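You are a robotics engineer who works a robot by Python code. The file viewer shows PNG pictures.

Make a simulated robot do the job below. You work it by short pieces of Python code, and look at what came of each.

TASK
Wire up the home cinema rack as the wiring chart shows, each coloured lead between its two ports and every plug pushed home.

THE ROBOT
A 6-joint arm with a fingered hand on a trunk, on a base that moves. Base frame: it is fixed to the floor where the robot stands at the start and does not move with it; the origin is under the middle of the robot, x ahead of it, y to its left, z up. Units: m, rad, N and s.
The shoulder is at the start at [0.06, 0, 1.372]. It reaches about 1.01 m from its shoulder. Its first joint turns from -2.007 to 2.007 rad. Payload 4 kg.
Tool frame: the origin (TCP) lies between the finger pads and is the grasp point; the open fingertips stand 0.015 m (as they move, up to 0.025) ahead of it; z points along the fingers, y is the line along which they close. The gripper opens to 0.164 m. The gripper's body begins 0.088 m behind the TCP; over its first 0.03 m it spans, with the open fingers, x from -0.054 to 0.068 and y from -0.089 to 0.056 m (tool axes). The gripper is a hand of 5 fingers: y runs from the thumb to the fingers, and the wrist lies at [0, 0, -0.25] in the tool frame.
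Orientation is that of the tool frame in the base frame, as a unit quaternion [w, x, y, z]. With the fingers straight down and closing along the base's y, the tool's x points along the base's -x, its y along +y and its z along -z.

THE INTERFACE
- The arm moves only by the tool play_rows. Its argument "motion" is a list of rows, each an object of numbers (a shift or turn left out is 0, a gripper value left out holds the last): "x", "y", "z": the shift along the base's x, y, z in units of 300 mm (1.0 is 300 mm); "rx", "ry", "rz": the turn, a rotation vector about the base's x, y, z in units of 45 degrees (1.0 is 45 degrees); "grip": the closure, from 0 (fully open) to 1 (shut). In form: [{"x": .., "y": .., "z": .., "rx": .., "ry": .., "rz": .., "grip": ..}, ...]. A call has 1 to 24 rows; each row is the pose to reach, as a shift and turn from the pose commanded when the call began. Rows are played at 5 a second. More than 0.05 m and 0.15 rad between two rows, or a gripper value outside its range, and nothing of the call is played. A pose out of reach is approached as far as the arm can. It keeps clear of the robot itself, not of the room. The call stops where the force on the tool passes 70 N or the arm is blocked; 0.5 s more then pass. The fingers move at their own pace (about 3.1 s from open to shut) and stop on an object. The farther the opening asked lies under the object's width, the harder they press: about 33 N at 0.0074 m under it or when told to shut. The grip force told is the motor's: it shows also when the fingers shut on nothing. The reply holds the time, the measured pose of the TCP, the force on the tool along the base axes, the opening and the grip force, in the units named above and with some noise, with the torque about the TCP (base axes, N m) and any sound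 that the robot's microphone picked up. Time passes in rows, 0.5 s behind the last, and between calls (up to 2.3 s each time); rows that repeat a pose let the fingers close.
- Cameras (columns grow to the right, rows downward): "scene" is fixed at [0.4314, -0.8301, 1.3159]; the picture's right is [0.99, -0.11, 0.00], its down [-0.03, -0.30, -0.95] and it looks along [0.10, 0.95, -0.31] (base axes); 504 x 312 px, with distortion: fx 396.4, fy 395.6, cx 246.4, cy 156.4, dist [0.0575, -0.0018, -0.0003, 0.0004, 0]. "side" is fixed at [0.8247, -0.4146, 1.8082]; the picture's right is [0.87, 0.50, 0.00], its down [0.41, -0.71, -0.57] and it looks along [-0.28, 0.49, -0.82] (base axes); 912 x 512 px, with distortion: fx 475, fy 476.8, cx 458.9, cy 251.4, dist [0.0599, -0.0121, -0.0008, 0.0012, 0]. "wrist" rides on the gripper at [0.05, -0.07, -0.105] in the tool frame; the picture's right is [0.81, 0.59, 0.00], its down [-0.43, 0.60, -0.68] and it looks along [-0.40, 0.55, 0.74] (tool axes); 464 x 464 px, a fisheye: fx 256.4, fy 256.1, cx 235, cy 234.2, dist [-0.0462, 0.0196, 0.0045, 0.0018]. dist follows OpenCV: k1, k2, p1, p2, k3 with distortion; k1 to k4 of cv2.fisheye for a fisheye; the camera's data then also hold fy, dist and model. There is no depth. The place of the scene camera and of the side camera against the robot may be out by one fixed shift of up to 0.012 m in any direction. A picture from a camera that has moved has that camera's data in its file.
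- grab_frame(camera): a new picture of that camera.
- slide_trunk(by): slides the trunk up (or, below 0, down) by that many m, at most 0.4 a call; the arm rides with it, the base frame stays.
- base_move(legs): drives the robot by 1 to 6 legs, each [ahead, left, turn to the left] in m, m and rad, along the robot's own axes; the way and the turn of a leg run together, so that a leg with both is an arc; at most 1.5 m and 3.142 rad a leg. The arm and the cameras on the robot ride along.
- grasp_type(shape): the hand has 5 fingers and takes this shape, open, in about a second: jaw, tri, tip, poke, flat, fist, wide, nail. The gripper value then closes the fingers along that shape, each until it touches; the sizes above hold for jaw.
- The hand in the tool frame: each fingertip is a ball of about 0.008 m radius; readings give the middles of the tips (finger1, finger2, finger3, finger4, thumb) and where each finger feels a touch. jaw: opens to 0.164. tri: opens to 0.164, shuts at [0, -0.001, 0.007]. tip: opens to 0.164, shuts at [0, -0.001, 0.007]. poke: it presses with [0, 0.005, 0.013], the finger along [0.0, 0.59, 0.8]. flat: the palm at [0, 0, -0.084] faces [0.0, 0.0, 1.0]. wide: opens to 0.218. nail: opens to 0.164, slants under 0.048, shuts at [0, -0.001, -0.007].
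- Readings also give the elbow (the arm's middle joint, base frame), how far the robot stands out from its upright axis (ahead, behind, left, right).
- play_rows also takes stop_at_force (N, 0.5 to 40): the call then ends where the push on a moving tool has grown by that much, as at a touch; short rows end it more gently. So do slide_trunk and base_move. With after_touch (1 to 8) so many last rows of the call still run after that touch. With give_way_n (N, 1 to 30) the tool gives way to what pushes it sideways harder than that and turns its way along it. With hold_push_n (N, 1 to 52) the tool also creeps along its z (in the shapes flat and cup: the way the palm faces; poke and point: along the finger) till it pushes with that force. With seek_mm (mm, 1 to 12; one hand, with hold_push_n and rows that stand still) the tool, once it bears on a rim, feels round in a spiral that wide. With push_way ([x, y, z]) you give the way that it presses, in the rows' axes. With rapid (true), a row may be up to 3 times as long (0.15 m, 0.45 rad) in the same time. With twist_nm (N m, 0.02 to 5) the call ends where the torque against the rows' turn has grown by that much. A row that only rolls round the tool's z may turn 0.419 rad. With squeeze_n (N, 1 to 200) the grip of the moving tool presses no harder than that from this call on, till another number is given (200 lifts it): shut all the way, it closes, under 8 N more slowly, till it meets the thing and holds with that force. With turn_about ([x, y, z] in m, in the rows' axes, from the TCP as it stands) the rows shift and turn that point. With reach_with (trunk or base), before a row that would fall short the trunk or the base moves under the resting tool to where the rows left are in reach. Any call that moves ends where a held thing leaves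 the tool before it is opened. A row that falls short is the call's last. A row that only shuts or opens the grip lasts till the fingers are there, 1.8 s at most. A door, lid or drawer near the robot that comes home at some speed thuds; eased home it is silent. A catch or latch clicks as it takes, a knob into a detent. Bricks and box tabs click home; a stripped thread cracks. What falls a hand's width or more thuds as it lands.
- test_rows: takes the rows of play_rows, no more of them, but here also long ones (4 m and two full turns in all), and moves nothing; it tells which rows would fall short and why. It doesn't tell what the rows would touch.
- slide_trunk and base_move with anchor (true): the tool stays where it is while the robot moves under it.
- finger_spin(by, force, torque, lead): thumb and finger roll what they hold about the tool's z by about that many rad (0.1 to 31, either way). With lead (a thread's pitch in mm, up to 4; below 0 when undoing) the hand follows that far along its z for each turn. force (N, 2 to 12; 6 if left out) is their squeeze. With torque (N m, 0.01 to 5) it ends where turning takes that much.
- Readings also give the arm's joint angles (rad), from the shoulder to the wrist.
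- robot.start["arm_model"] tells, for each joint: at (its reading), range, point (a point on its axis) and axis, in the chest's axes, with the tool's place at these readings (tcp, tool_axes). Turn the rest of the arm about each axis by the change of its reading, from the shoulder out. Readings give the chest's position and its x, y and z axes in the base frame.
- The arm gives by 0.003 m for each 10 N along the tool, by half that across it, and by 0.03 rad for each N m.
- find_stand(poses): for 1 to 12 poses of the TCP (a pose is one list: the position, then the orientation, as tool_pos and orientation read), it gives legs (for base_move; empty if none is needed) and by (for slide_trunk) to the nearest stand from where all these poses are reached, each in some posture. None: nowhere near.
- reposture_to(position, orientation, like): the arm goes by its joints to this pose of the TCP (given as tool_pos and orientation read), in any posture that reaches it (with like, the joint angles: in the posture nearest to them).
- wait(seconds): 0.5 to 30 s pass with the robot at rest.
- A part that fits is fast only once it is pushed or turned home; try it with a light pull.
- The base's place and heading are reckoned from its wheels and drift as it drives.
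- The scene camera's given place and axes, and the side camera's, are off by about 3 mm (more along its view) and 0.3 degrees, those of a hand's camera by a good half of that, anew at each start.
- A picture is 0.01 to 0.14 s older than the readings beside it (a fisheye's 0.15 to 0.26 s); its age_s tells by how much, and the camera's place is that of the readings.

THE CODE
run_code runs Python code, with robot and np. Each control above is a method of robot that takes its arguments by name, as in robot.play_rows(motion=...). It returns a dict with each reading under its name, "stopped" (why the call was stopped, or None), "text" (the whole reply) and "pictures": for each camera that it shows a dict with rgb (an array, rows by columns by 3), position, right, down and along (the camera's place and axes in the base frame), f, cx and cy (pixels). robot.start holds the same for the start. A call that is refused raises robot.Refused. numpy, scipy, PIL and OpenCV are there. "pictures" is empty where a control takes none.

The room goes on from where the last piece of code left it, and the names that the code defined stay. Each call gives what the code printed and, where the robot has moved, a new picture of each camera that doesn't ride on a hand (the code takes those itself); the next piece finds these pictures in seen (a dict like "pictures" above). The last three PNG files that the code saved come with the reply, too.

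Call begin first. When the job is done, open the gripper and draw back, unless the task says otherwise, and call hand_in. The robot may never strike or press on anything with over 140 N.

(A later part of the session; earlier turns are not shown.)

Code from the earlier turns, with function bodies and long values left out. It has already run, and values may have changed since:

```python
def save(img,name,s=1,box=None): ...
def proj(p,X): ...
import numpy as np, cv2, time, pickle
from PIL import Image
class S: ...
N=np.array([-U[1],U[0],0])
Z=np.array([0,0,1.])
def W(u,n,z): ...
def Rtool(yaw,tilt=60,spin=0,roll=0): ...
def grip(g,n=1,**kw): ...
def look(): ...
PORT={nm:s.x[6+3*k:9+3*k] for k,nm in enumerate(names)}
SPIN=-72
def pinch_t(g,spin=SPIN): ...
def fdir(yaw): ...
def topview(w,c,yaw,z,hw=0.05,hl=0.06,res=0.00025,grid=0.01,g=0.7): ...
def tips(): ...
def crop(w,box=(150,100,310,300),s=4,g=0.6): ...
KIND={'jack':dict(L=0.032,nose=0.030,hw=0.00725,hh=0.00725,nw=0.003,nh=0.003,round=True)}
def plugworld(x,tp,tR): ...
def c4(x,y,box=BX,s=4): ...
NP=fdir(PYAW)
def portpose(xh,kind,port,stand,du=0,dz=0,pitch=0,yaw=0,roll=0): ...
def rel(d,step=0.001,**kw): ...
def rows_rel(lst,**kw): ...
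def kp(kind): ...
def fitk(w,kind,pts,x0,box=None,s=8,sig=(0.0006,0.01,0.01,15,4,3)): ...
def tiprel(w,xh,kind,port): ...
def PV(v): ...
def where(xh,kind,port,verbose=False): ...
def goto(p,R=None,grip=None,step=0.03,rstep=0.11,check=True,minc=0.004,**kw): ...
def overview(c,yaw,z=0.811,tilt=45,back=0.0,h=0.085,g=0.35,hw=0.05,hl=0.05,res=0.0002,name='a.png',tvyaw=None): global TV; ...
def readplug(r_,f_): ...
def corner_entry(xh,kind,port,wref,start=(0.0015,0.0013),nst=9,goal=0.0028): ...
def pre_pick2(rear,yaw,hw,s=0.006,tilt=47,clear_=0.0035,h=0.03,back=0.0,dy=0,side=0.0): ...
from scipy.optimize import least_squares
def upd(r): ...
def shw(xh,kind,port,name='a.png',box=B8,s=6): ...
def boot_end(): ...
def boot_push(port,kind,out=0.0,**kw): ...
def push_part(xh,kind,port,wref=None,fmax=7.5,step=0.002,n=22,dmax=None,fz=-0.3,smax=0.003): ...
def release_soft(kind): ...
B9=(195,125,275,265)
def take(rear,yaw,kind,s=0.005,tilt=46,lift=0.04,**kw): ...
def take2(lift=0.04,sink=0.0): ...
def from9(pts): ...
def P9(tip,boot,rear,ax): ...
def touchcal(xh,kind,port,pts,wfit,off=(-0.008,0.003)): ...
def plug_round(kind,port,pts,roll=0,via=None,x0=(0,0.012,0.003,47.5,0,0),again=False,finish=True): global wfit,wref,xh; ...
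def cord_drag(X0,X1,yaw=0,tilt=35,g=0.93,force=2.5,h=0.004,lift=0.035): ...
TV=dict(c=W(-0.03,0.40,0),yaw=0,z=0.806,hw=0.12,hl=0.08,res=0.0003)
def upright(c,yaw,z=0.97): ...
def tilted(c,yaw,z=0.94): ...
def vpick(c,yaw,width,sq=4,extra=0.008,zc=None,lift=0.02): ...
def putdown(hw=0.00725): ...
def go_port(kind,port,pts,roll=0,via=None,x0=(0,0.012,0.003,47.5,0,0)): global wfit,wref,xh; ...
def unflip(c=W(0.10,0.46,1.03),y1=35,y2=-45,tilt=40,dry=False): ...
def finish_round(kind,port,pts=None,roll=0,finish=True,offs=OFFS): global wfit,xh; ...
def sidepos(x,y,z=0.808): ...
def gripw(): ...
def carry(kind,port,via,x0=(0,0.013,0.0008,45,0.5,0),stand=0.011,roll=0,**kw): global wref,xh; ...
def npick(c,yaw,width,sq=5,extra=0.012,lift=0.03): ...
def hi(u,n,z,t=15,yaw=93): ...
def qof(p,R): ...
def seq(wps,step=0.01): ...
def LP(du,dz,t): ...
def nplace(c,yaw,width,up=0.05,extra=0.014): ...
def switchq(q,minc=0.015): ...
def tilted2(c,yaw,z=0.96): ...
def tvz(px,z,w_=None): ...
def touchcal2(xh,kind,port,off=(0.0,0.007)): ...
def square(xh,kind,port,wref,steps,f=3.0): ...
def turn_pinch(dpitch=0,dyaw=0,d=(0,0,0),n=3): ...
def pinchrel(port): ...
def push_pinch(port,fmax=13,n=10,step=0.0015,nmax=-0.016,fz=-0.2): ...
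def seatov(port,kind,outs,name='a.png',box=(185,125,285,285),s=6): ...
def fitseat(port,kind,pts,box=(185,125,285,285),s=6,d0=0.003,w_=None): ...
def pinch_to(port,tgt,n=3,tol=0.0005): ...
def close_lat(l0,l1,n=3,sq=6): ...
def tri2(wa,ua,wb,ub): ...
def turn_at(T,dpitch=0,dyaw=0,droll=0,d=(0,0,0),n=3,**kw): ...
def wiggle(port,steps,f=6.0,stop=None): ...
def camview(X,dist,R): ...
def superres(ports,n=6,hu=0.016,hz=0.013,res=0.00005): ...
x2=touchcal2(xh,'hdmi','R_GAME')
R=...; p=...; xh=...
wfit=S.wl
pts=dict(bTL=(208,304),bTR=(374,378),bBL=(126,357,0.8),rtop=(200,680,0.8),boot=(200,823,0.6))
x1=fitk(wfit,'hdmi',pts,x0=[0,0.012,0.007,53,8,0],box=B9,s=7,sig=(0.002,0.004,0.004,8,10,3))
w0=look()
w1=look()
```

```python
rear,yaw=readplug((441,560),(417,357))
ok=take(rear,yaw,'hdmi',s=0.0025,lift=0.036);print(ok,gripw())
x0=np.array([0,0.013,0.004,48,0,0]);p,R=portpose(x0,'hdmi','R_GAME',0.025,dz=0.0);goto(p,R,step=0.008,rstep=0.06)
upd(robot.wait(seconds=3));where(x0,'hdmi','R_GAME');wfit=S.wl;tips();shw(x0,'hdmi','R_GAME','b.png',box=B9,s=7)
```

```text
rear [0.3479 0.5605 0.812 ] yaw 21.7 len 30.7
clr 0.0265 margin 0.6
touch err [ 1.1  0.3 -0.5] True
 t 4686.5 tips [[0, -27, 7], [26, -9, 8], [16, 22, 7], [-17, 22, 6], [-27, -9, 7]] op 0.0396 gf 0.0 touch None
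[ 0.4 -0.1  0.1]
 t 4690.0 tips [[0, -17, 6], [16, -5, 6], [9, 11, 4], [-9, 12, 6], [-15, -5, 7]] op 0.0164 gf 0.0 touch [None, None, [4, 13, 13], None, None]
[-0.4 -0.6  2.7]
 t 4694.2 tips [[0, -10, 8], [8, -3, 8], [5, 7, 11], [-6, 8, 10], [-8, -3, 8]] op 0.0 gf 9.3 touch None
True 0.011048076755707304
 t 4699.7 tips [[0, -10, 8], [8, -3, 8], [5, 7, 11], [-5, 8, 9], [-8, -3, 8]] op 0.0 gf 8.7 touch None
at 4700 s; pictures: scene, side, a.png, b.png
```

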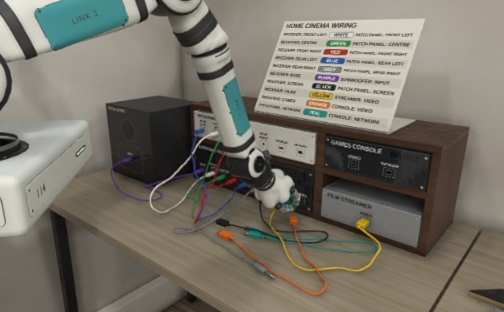

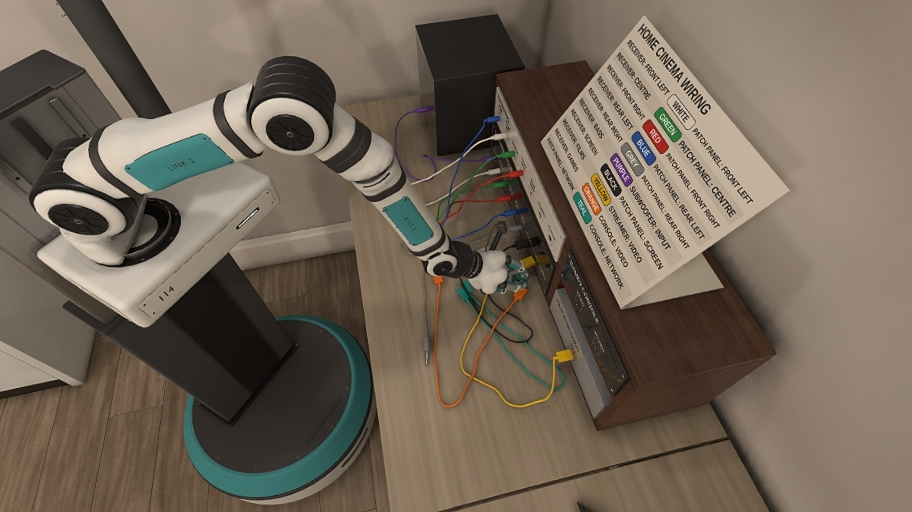

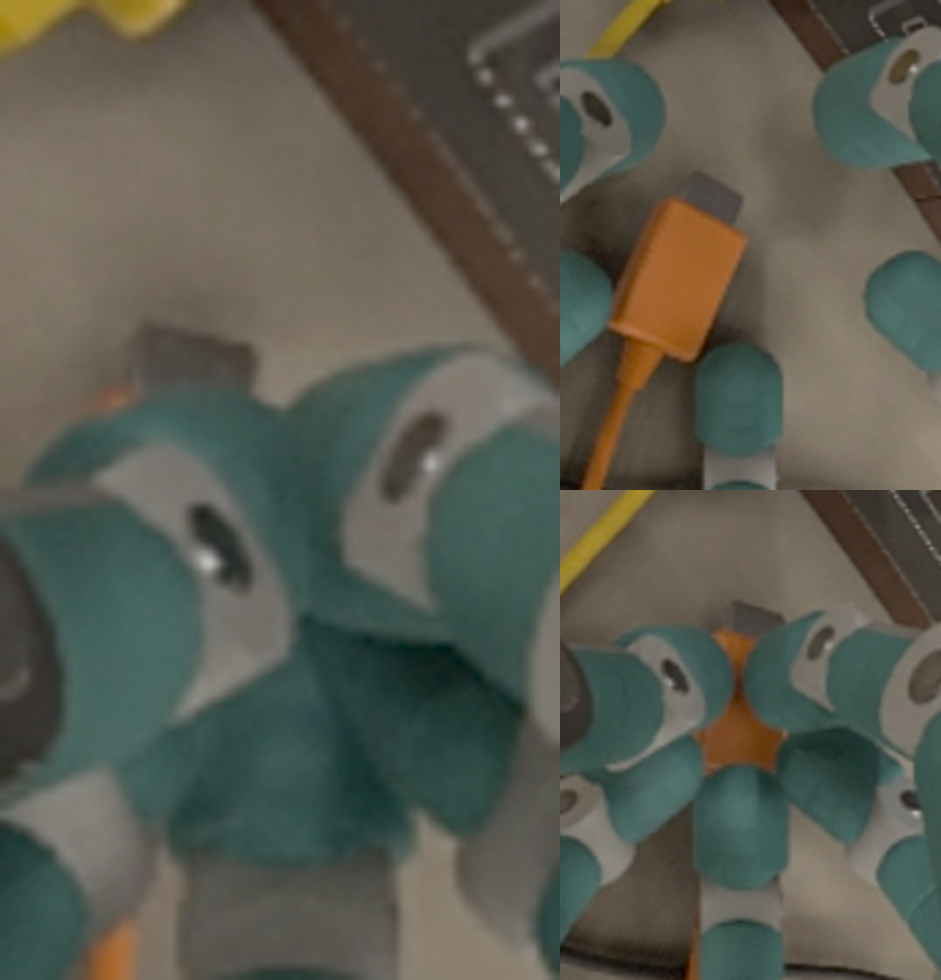

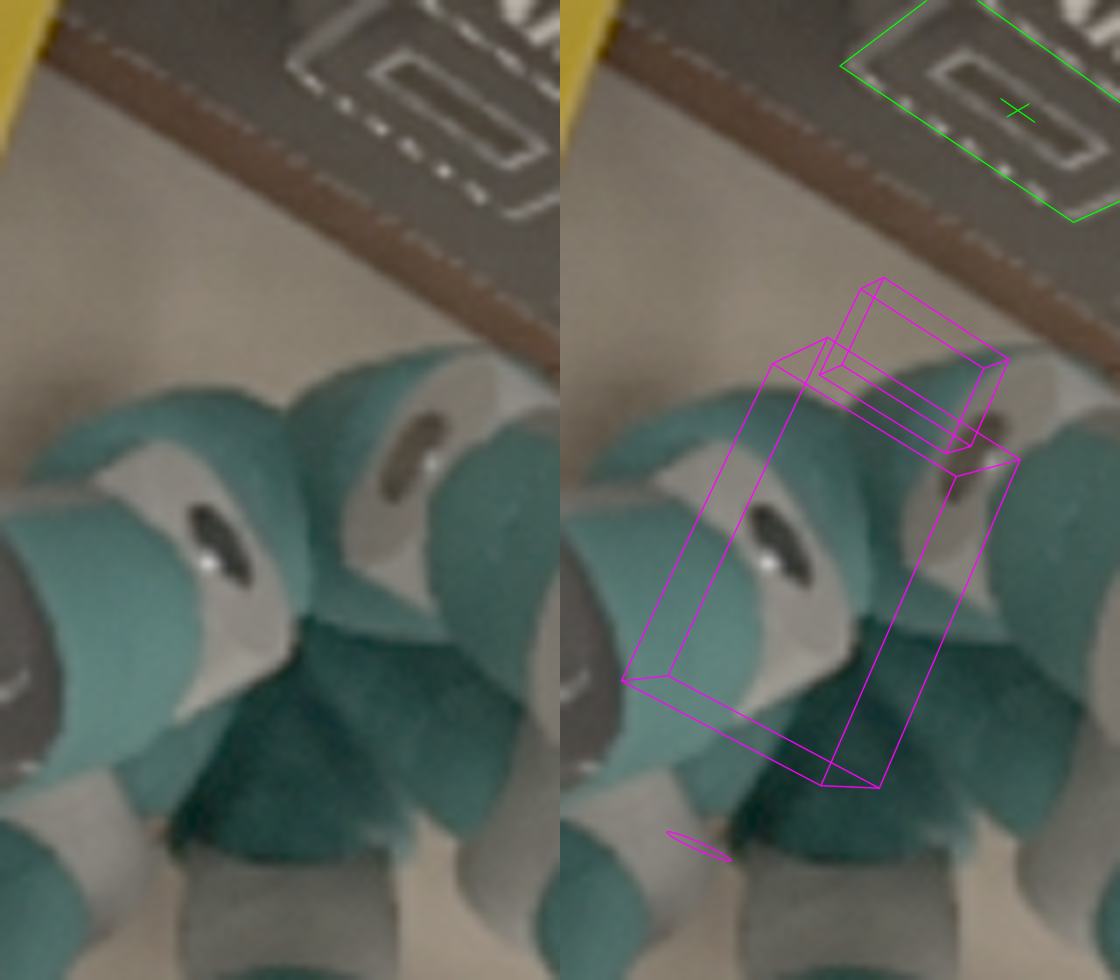

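```python
goto(S.p+PV((0.01,-0.03,0.03)),step=0.015)
w=overview(W(0.348,0.58,0),30,z=0.812,tilt=48,h=0.085,hw=0.07,hl=0.07,res=0.00015)
```

```text
at 4704 s; pictures: scene, side, a.png
```

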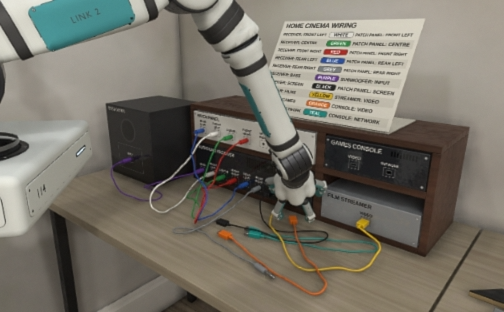

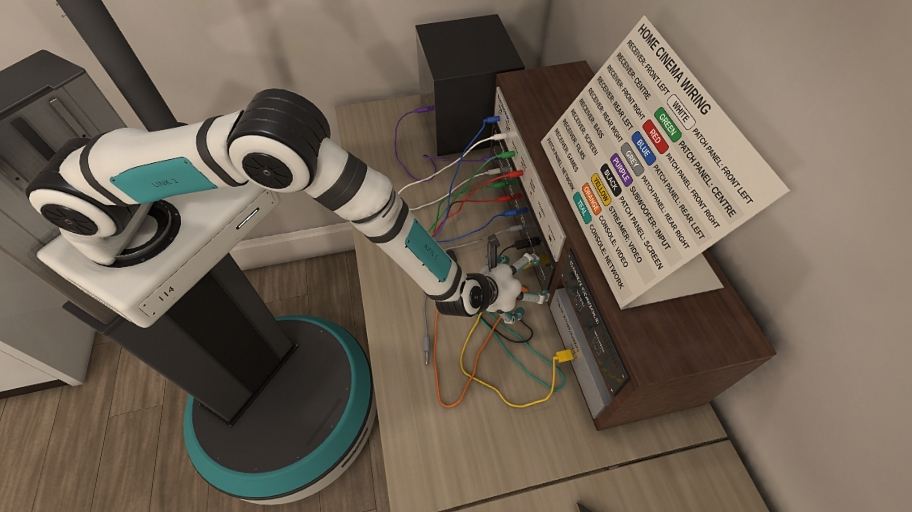

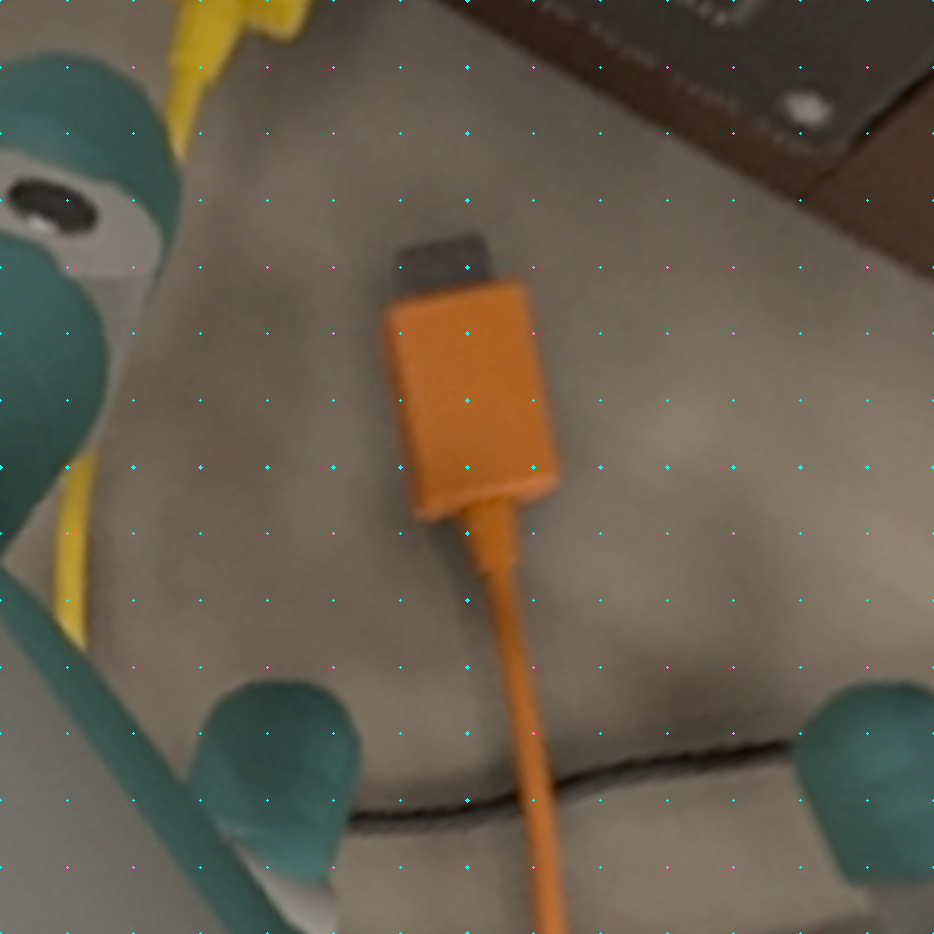

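```python
def pinchw(): return S.p+S.R@np.array(S.r['fingertips'])[2:4].mean(0)
def preview(yaw,z=0.812):
    global TV
    w=look();G=S.p+S.R@pinch_t(S.pk[1]);TV=dict(c=G+fdir(yaw)*0.015,yaw=yaw,z=z,hw=0.035,hl=0.04,res=0.0001)
    im=topview(w,grid=0,**TV);cv2.line(im,(0,550),(700,550),(0,255,255),1);cv2.line(im,(350,0),(350,800),(0,255,255),1);save(im,'a.png');print('pinch z',G[2])
def pre(rear,yaw,kind,s,tilt=46,z=0.812,**kw):
    hw=KIND[kind]['hw'];R,g0,e=pre_pick2(rear,yaw,hw,s=s,tilt=tilt,**kw);S.pk=(R,g0,hw);preview(yaw,z)
def nudge(dr,df,yaw):
    d=np.cross(fdir(yaw),Z)*dr+fdir(yaw)*df
    rows_rel([(Z*0.0015,None),(Z*0.0015+d*0.5,None),(Z*0.0015+d,None),(Z*0.0015+d,None),(d,None),(d,None)])
rear,yaw=readplug((489,493),(458,293))
pre(rear,yaw,'hdmi',0.004)
```

```text
rear [0.3529 0.5783 0.812 ] yaw 38.8 len 30.4
clr 0.0034 margin 0.3
touch err [ 1.5  0.  -1. ] True
pinch z 0.8084412702088261
at 4714 s; pictures: scene, side, a.png
```

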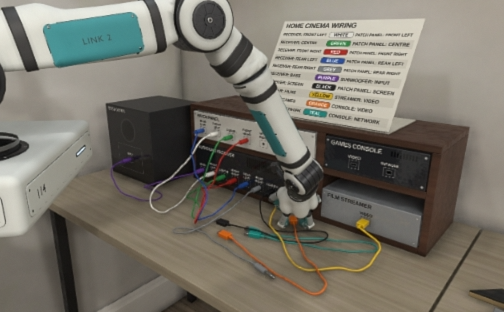

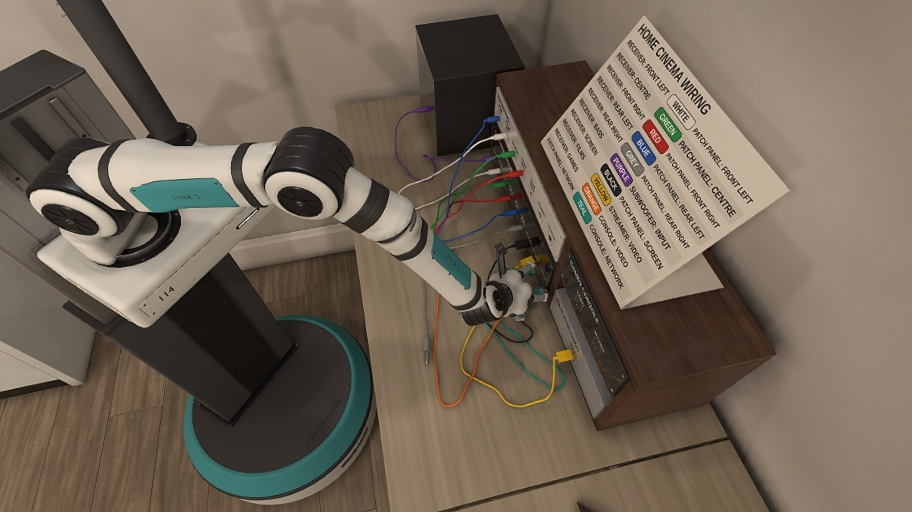

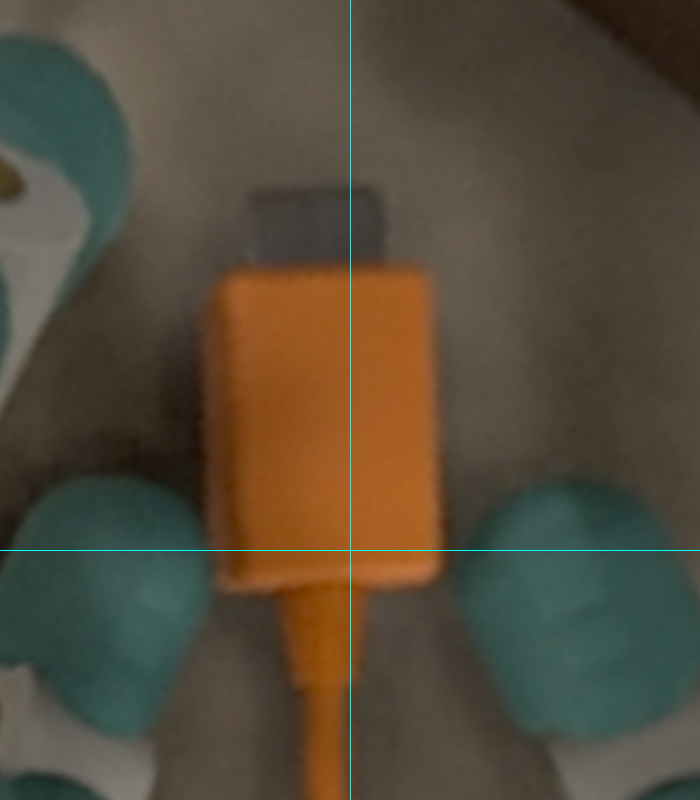

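```python
nudge(-0.0012,0.0012,yaw);preview(yaw);save(np.array(Image.open('a.png')),'c.png') if 'Image' in globals() else None
S.wpre=S.w;take2(0.036);print(gripw())
if gripw()>0.028:
    x0=np.array([0,0.013,0.004,48,0,0]);goto(S.p-N*0.008,step=0.005);p,R=portpose(x0,'hdmi','R_GAME',0.025,dz=0.0);goto(p,R,step=0.008,rstep=0.06)
    upd(robot.wait(seconds=3));where(x0,'hdmi','R_GAME');wfit=S.wl;tips();shw(x0,'hdmi','R_GAME','b.png',box=B9,s=7)
```

```text
pinch z 0.808341262625976
 t 4720.2 tips [[1, -28, 7], [26, -9, 6], [17, 23, 7], [-17, 23, 7], [-26, -9, 7]] op 0.0394 gf 0.1 touch [None, None, [14, 26, 9], [-14, 26, 9], None]
[-0.8  0.8  3. ]
 t 4727.2 tips [[0, -17, 3], [17, -5, 2], [16, 17, 4], [-17, 15, 5], [-20, -6, 4]] op 0.036 gf 6.0 touch [None, None, [11, 16, 5], [-10, 15, 5], None]
[ 0.1 -0.1  0.2]
 t 4736.4 tips [[0, -14, 1], [14, -4, 1], [16, 12, 3], [-17, 14, 2], [-18, -5, 3]] op 0.0345 gf 9.0 touch [None, None, [10, 12, 2], [-11, 13, 4], None]
0.03251999384993792
 t 4745.1 tips [[0, -14, 1], [13, -5, 1], [16, 12, 3], [-17, 14, 2], [-18, -5, 3]] op 0.0345 gf 8.7 touch [None, None, [11, 14, 3], [-11, 14, 3], None]
at 4745 s; pictures: scene, side, c.png, a.png, b.png
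```

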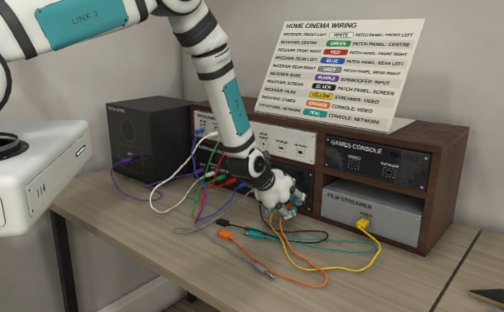

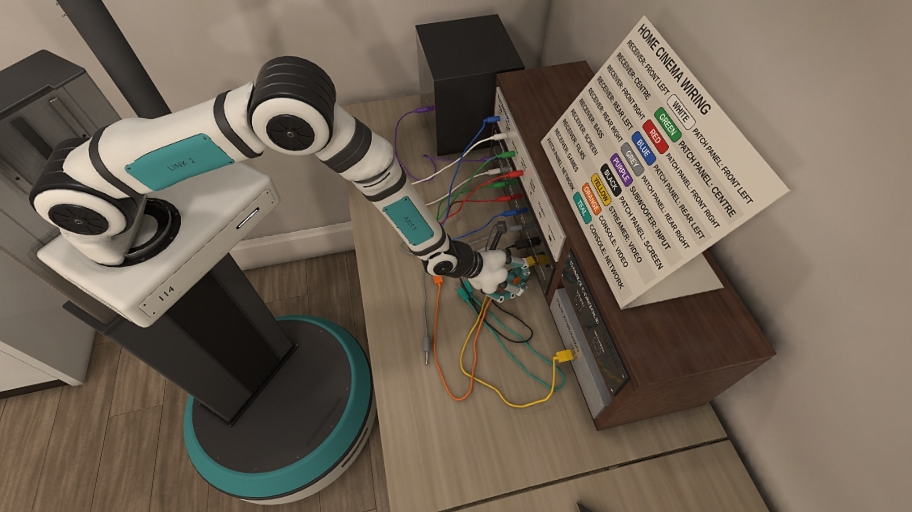

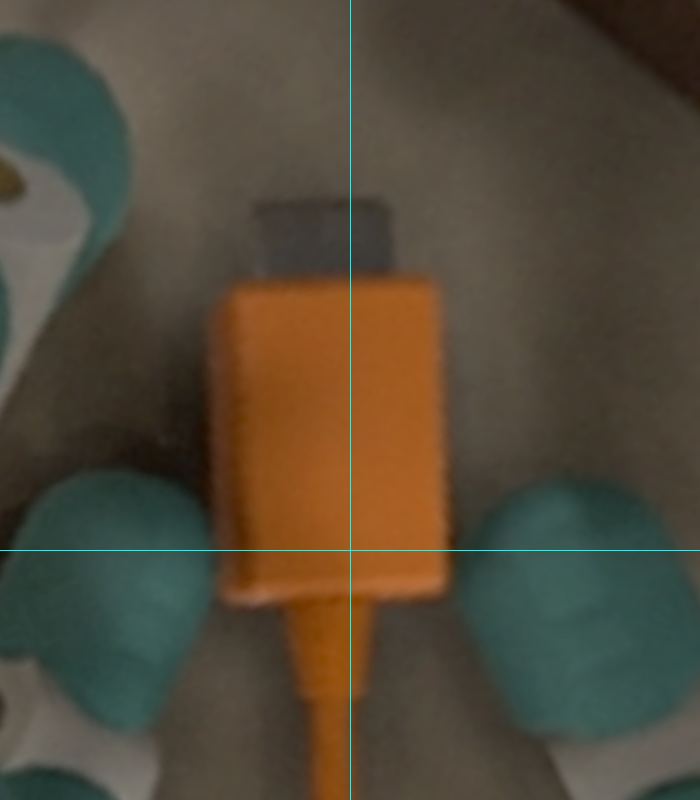

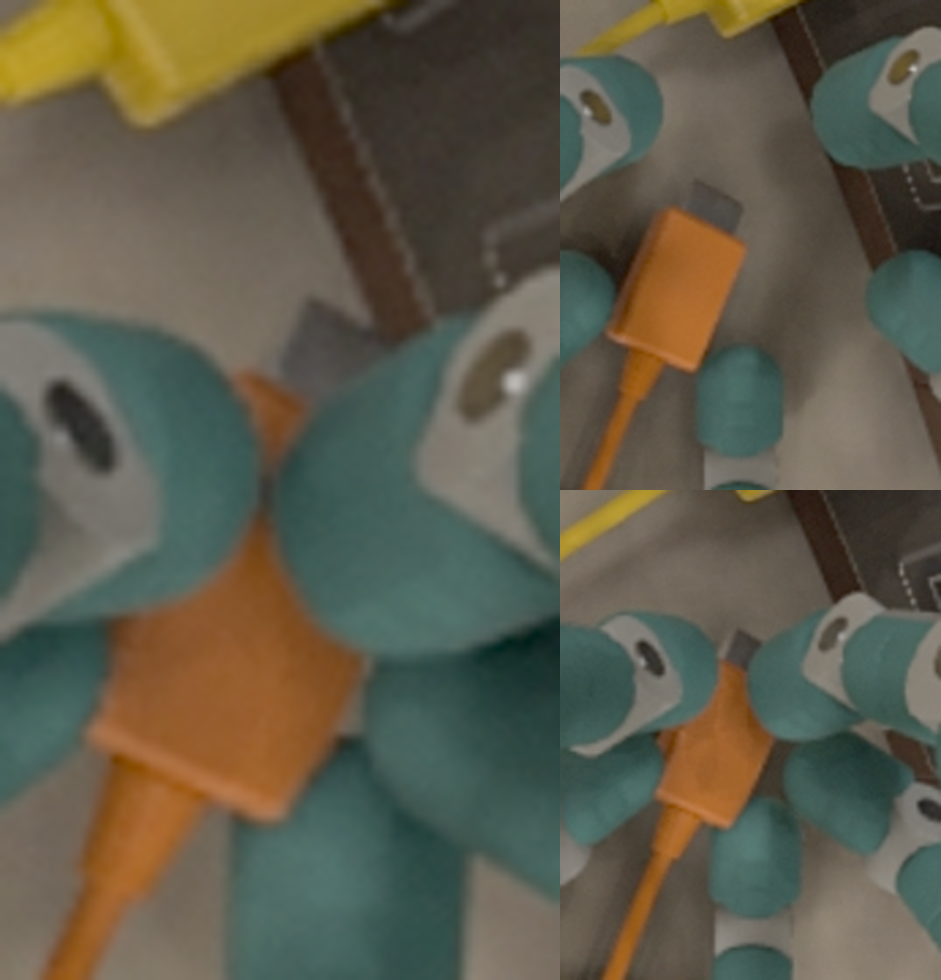

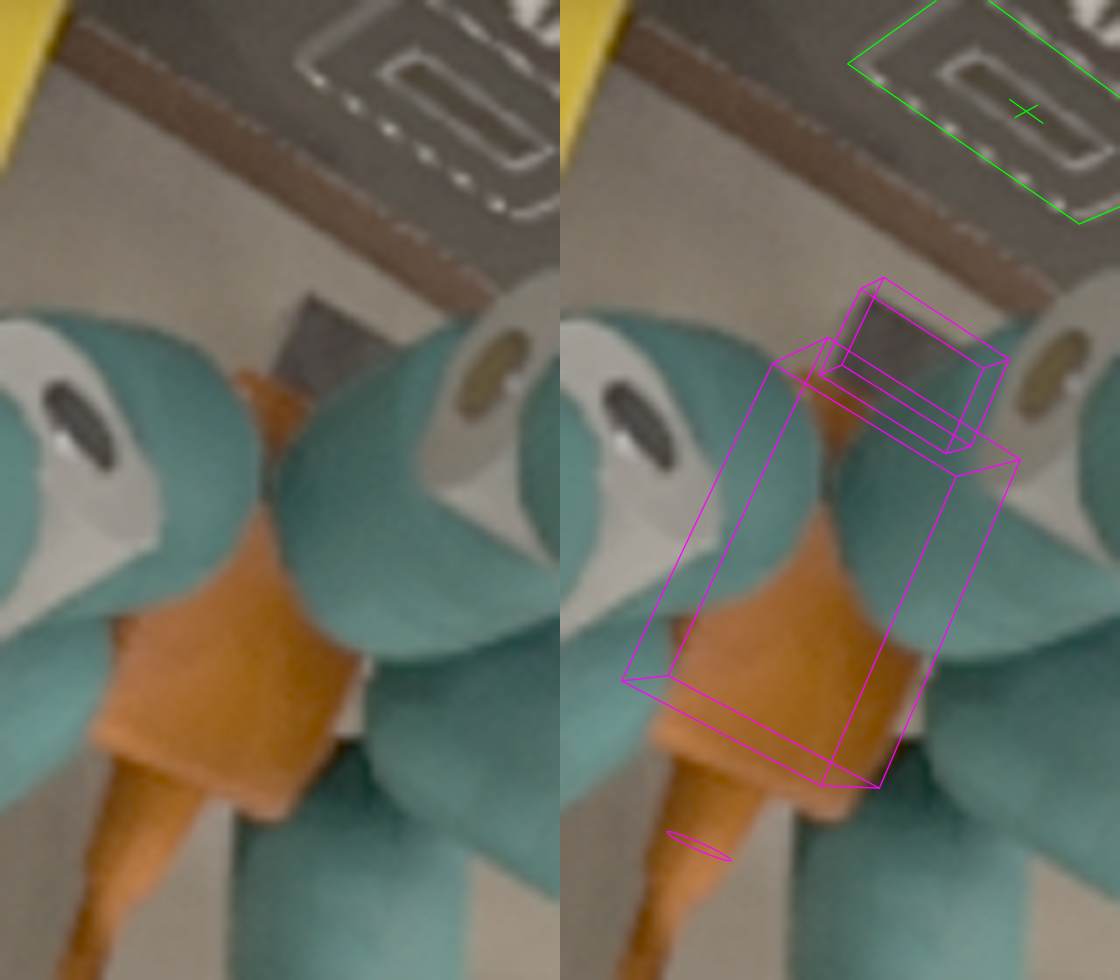

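```python
ims=[S.w]
rel(-NP*0.005,step=0.003)
grip(1.0,5,squeeze_n=14.5);look();tips();ims.append(S.w)
upd(robot.wait(seconds=2));look();tips();ims.append(S.w)
save(np.hstack([crop(x_,B9,6,0.5) for x_ in ims]),'a.png')
```

```text
t 4750.1 tips [[-1, -9, -2], [12, -4, 0], [15, 9, 2], [-17, 10, 2], [-14, -4, 0]] op 0.0338 gf 14.4 touch [None, [8, -4, 4], [9, 10, 2], [-12, 10, 3], None]
 t 4753.1 tips [[-1, -9, -2], [12, -4, 0], [15, 9, 2], [-17, 10, 2], [-14, -4, 0]] op 0.0338 gf 14.6 touch [None, [8, -3, 4], [9, 10, 2], [-12, 10, 3], None]
at 4753 s; pictures: scene, side, a.png
```

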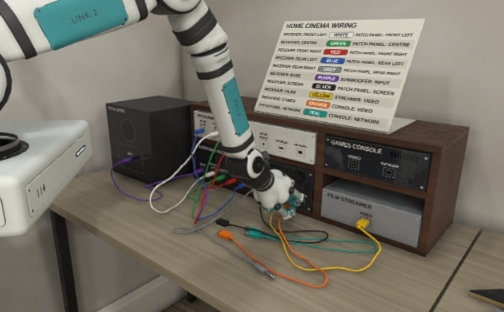

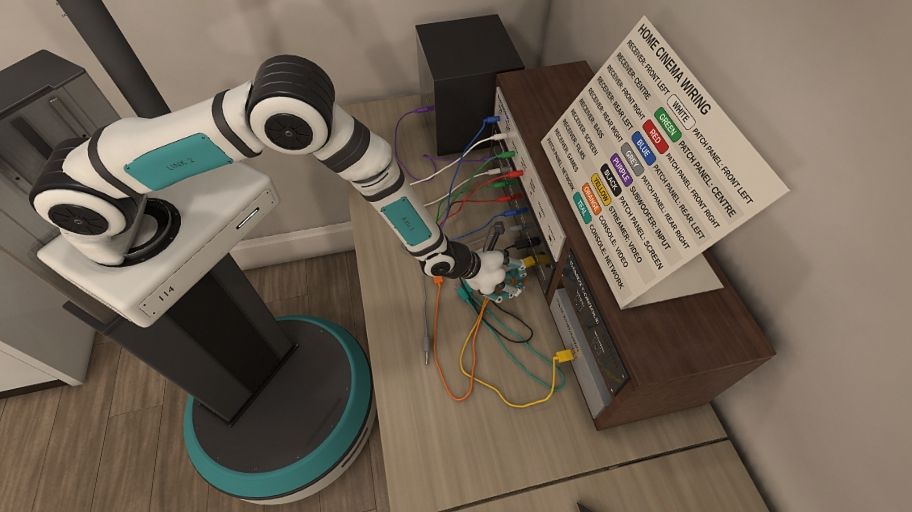

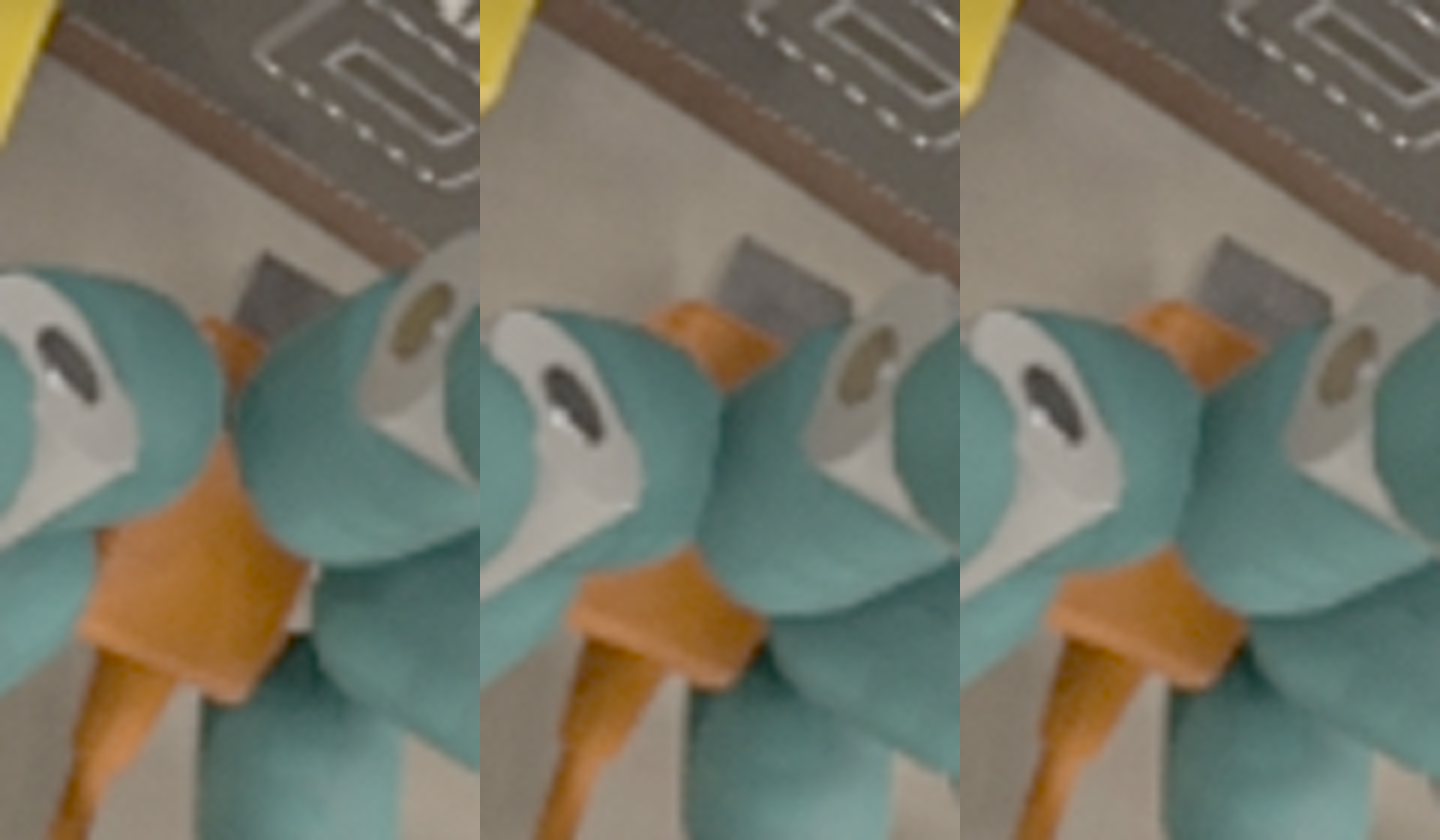

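```python
grip(1.0,5,squeeze_n=18);look();tips();ims=[S.w]
upd(robot.wait(seconds=2));where(x0,'hdmi','R_GAME');tips();ims.append(S.w);wfit=S.wl
save(np.hstack([crop(x_,B9,7,0.5) for x_ in ims[::-1]]),'a.png')
```

```text
t 4757.0 tips [[0, -7, -3], [11, -4, -1], [15, 9, 1], [-16, 9, 2], [-13, -4, -1]] op 0.0328 gf 18.0 touch [None, None, [10, 7, 1], [-12, 9, 2], None]
 t 4759.5 tips [[0, -7, -3], [11, -4, -1], [15, 9, 1], [-16, 9, 2], [-13, -4, -1]] op 0.0328 gf 17.8 touch [None, None, [10, 8, 1], [-12, 9, 2], None]
at 4760 s; pictures: scene, side, a.png
```

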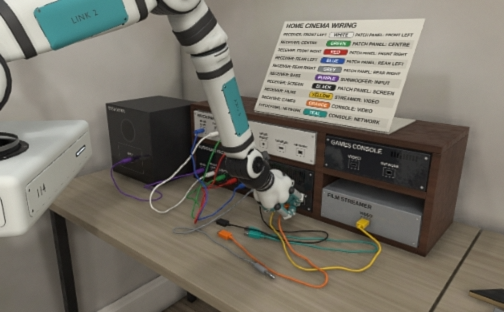

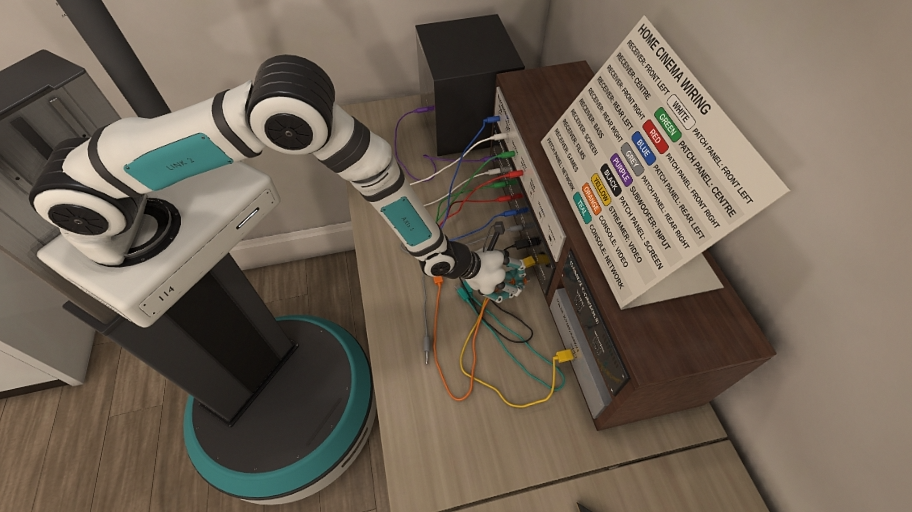

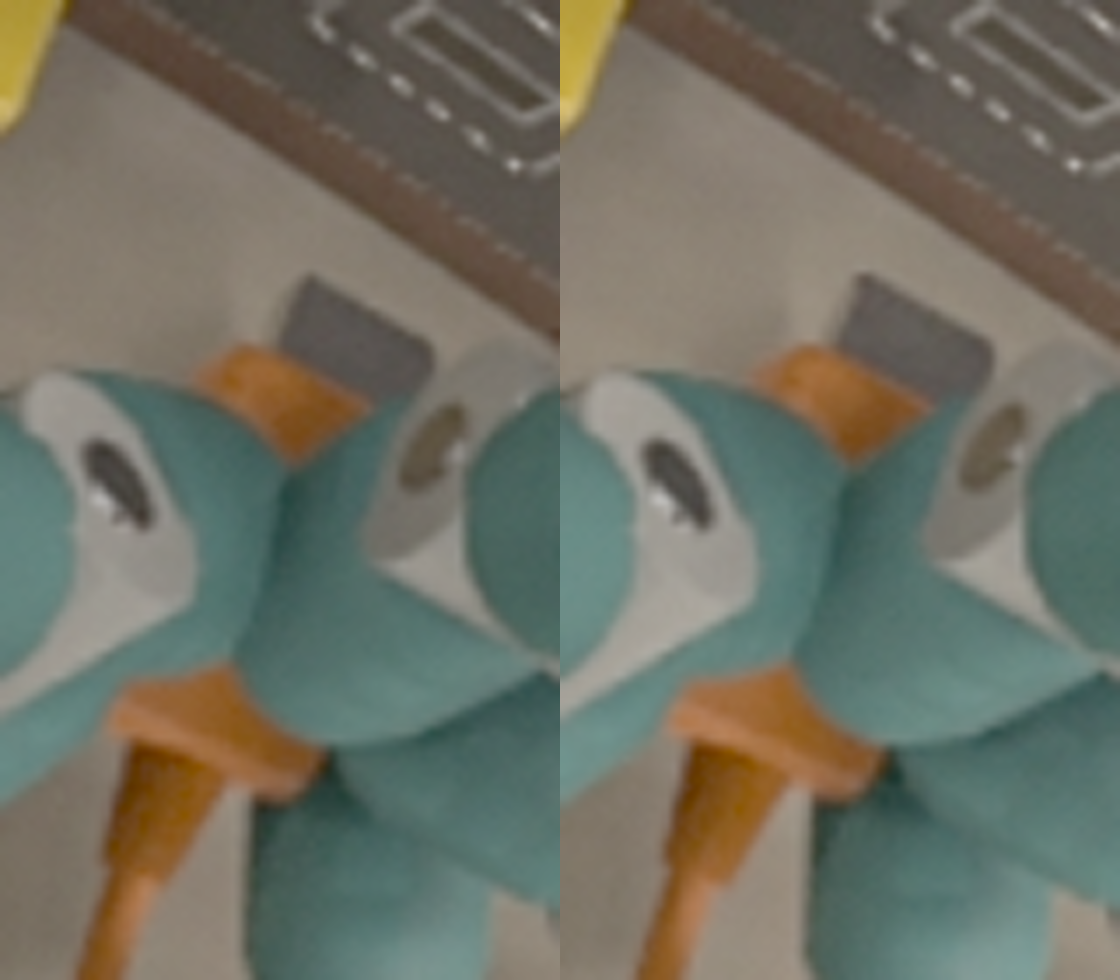

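```python
pts=dict(nTL=(310,272),nTR=(439,351),bTL=(252,340),bBL=(188,378,0.8),sh=(350,392),rtop=(200,738),rTR=(305,787,0.8),rbot=(120,735,0.8),boot=(135,872,0.8))
xh=fitk(wfit,'hdmi',pts,x0=[0,0.012,0.002,48,0,0],box=B9,s=7);print(xh)
x2=touchcal2(xh,'hdmi','R_GAME');xh0=xh.copy()
if x2 is not None and np.linalg.norm(x2[:3]-xh[:3])<0.004:
    xh=x2;p,R=portpose(xh,'hdmi','R_GAME',0.006,pitch=3,yaw=-4);goto(p,R,step=0.003,rstep=0.03);wref=look()
    ok=corner_entry(xh,'hdmi','R_GAME',wref,nst=6,start=(0.001,0.001));print(ok)
shw(xh,'hdmi','R_GAME','b.png',box=B9,s=7)
```

```text
fit [-0.8 12.4  1.5] [47.7  1.9 -0.5] sd [0.4 0.6 0.9 1.2 0.6 1.6] res [-0.9  0.7 -0.3  0.6 -0.4 -0.3  1.6 -2.2 -1.  -0.6  2.2  1.8  1.2  0.1 -1.8 -1.3  0.  -0.  -0.   0.5 -0.2]
[-0.0008  0.0124  0.0015 47.7426  1.9251 -0.5294]
servo 1 [ 0.  -6.3  7.2]
touch [-0.8  0.2  7.4] [ 0.4 -2.7 -0.7] True
cal [-1.1 12.1  0.6]
servo 1 [ 1.  -3.3  0.9]
[ 2.  -2.8  0.3] [-0.1 -2.3  0.2] slip 1.5 mm (side 1.1 px, ncc 0.95) 0.0226
[ 1.2 -2.9  0.1] [ 0.2 -2.5 -0.2] slip 1.4 mm (side 0.9 px, ncc 0.96) 0.0226
[ 0.3 -2.8  0.8] [ 0.7 -2.2 -0.4] slip 1.5 mm (side 1.1 px, ncc 0.95) 0.0226
[-0.3 -2.8  0.5] [ 1.  -2.4 -0.2] slip 1.3 mm (side 1.0 px, ncc 0.95) 0.0226
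[-1.  -2.8  0.1] [ 0.5 -2.9 -0.1] slip 1.5 mm (side 1.1 px, ncc 0.95) 0.0226
[-1.7 -3.1 -0.3] [ 0.4  0.2 -0.2] slip 1.4 mm (side 0.9 px, ncc 0.96) 0.0221
False
at 4778 s; pictures: scene, side, b.png
```

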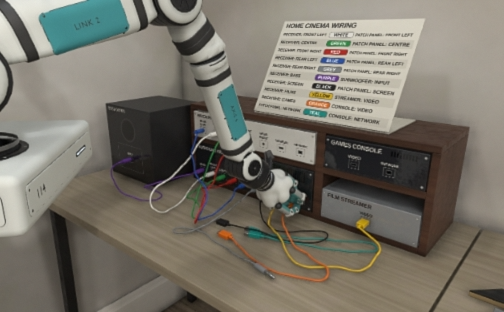

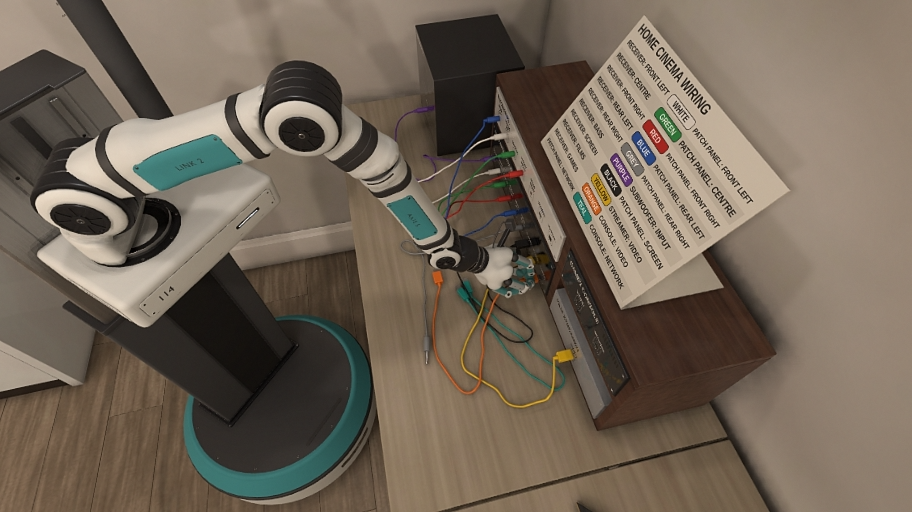

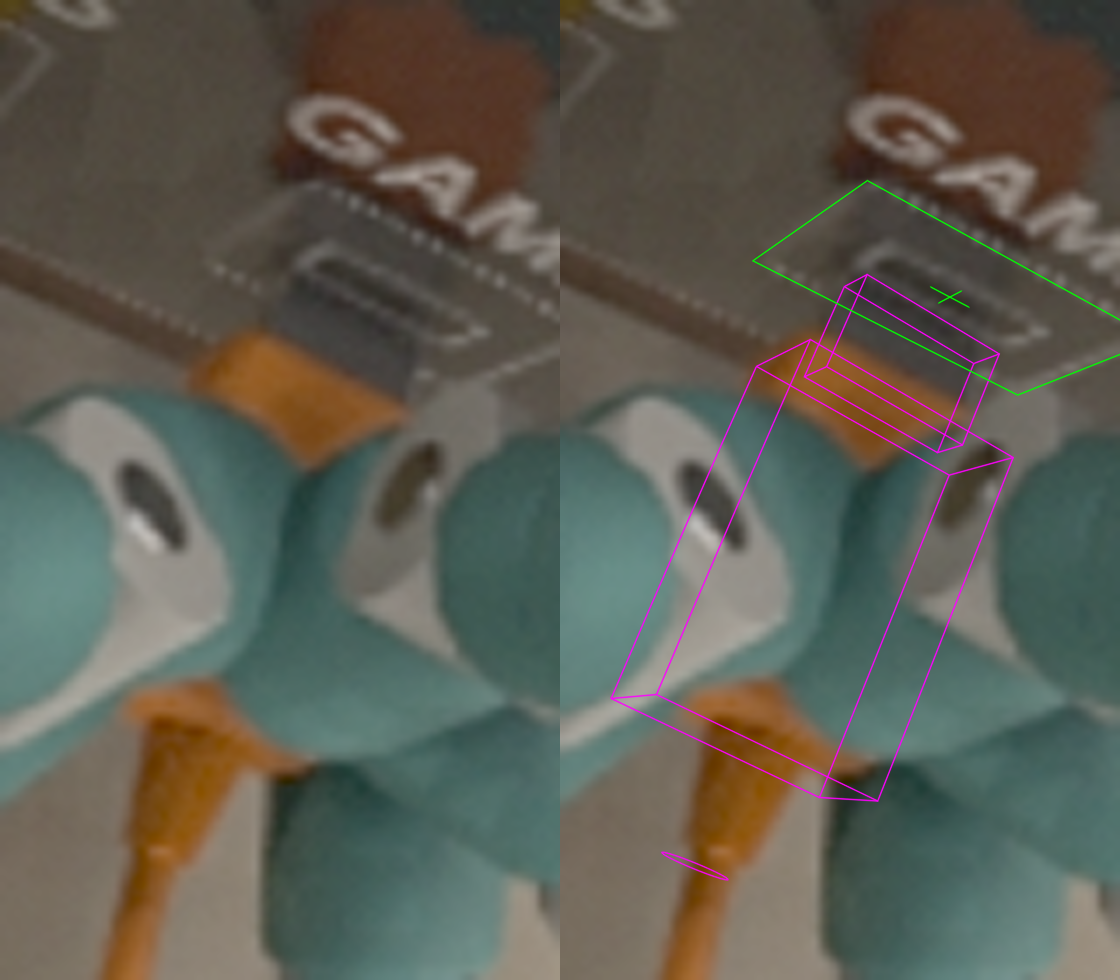

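```python
def fitc(w_,kind,pts,x0,port,contact=None,box=B9,s=7,sig=(0.001,0.004,0.004,8,6,2.5)):
    K=kp(kind);k=KIND[kind];x0=np.array(x0,float)
    def res(x):
        X,R=plugworld(x,w_['tp'],w_['tR']);r=[]
        for nm,v in pts.items():
            uv=c4(v[0],v[1],box,s);sg=v[2] if len(v)>2 else 0.5;q=K[nm.rstrip('_')]
            if q[0]=='line':
                a=proj(w_,X+R@np.array(q[1]));b=proj(w_,X+R@np.array(q[2]));d=(b-a)/np.linalg.norm(b-a);r.append((d[0]*(uv-a)[1]-d[1]*(uv-a)[0])/sg)
            else: r+=list((proj(w_,X+R@np.array(q))-uv)/sg)
        if contact is not None:
            T=k['L']+k['nose'];r.append((max((X+R@np.array([a*k['nw'],T,b*k['nh']])-PORT[port])@NP for a in(-1,1) for b in(-1,1))-contact)/0.0003)
        return np.r_[r,(x-x0)/np.array(sig)]
    s_=least_squares(res,x0,x_scale=[.001]*3+[1]*3);sd=np.sqrt(np.diag(np.linalg.inv(s_.jac.T@s_.jac)))
    print('fit',np.round(s_.x[:3]*1000,1),np.round(s_.x[3:],1),'sd',np.round(sd*[1000,1000,1000,1,1,1],1),'res',np.round(s_.fun[:-6],1),'tip',np.round(tiprel(w_,s_.x,kind,port)*1000,1));return s_.x
pts=dict(nTL=(299,277),nTR=(423,345),bTL=(256,327),bTR=(413,412),bBL=(183,376,0.8),rtop=(200,702,0.8),boot=(160,858,0.7))
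x1=fitc(S.wl,'hdmi',pts,[0,0.012,0.003,50,2,0],'R_GAME',contact=-0.0002);shw(x1,'hdmi','R_GAME','b.png',box=B9,s=7);tips()
```

```text
fit [ 0.6 11.8  4. ] [53.8  4.2  2.5] sd [0.4 0.7 0.8 1.3 0.6 1.4] res [-2.8 -2.5 -2.7 -0.9 -2.7  0.2  7.   7.1  0.1 -2.5 -0.4  1.1 -3.   0.6] tip [-1.4 -0.3 -6.5]
 t 4778.3 tips [[0, -4, -1], [11, -4, 2], [15, 7, 3], [-17, 8, 4], [-11, -3, 2]] op 0.0221 gf 18.0 touch [None, None, [11, 4, 3], [-12, 6, 4], None]
at 4778 s; pictures: b.png
```

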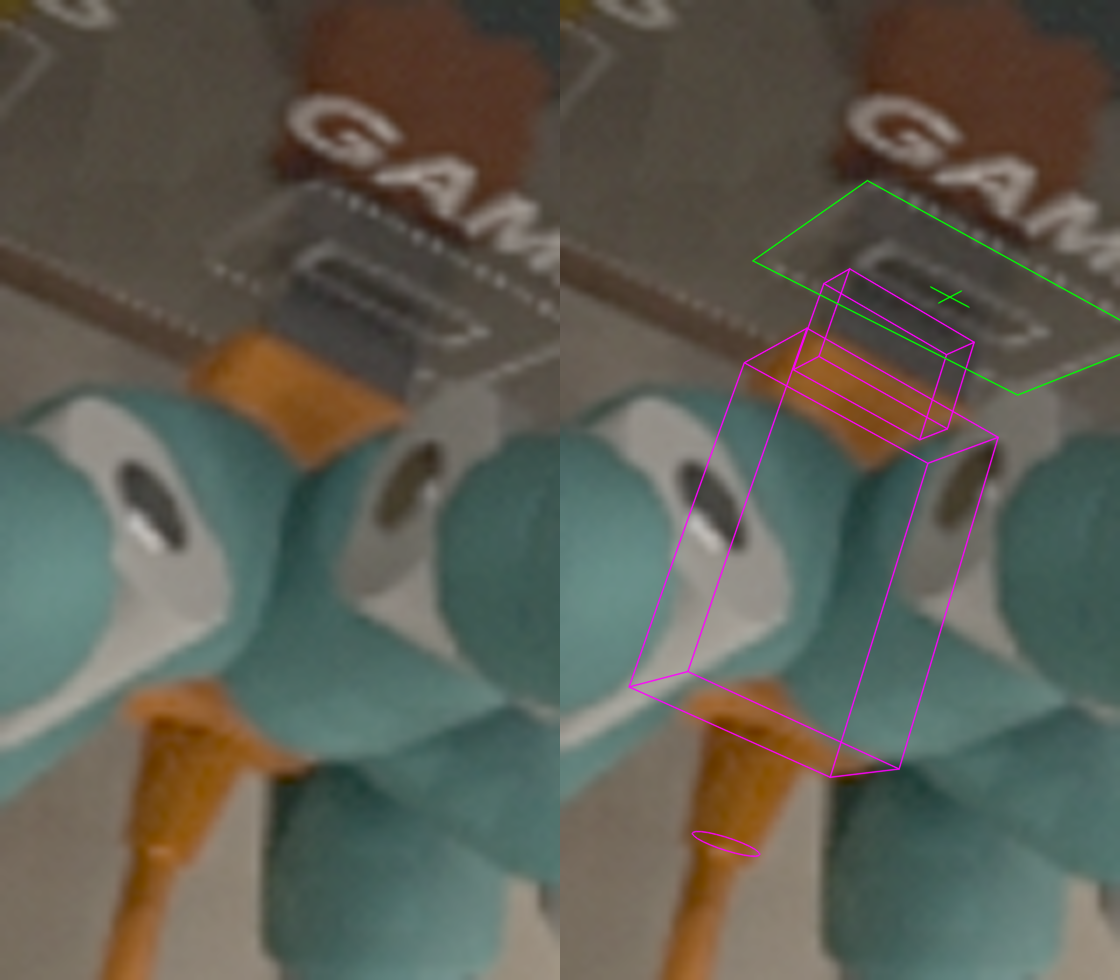

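```python
pts=dict(nTL=(299,277),nTR=(423,345),bTL=(256,327),sh=(400,405),bBL=(183,376,0.8),rtop=(200,702,0.8),boot=(160,858,0.7))
xh=fitc(S.wl,'hdmi',pts,[0,0.012,0.003,50,2,0],'R_GAME',contact=-0.0002)
rows_rel([(-NP*0.003,None)]*2)
p,R=portpose(xh,'hdmi','R_GAME',0.005,pitch=2,yaw=-3);goto(p,R,step=0.003,rstep=0.04);wref=look()
ok=corner_entry(xh,'hdmi','R_GAME',wref,nst=5,start=(0.0008,0.0008));print(ok)
shw(xh,'hdmi','R_GAME','b.png',box=B9,s=7)
```

```text
fit [ 0.1 10.5  2.1] [55.   2.7  0.1] sd [0.4 0.7 0.8 1.2 0.6 1.4] res [-0.3 -1.4  0.6  0.8 -1.   0.3 -2.   1.7 -1.5 -0.3  1.4 -2.1 -1.1] tip [-0.8 -1.  -5.1]
servo 0 [ 0.9 -4.7  0.2]
[0.3 0.  0.9] [-0.1 -2.7  0.2] slip 0.5 mm (side 0.2 px, ncc 0.97) 0.0191
[ 0.4 -0.1  0.2] [-0.8 -2.7  1.6] slip 0.3 mm (side 0.1 px, ncc 0.98) 0.0191
[ 0.3 -0.1  0.2] [-0.2 -3.4  1.2] slip 0.5 mm (side -0.0 px, ncc 0.97) 0.0191
[-0.1  0.   0.2] [ 1.  -2.3  1.5] slip 0.6 mm (side -0.1 px, ncc 0.97) 0.0191
[-0.4  0.1 -0.4] [ 1.7 -2.7  1.9] slip 0.7 mm (side -0.4 px, ncc 0.97) 0.0192
False
at 4789 s; pictures: scene, side, b.png
```

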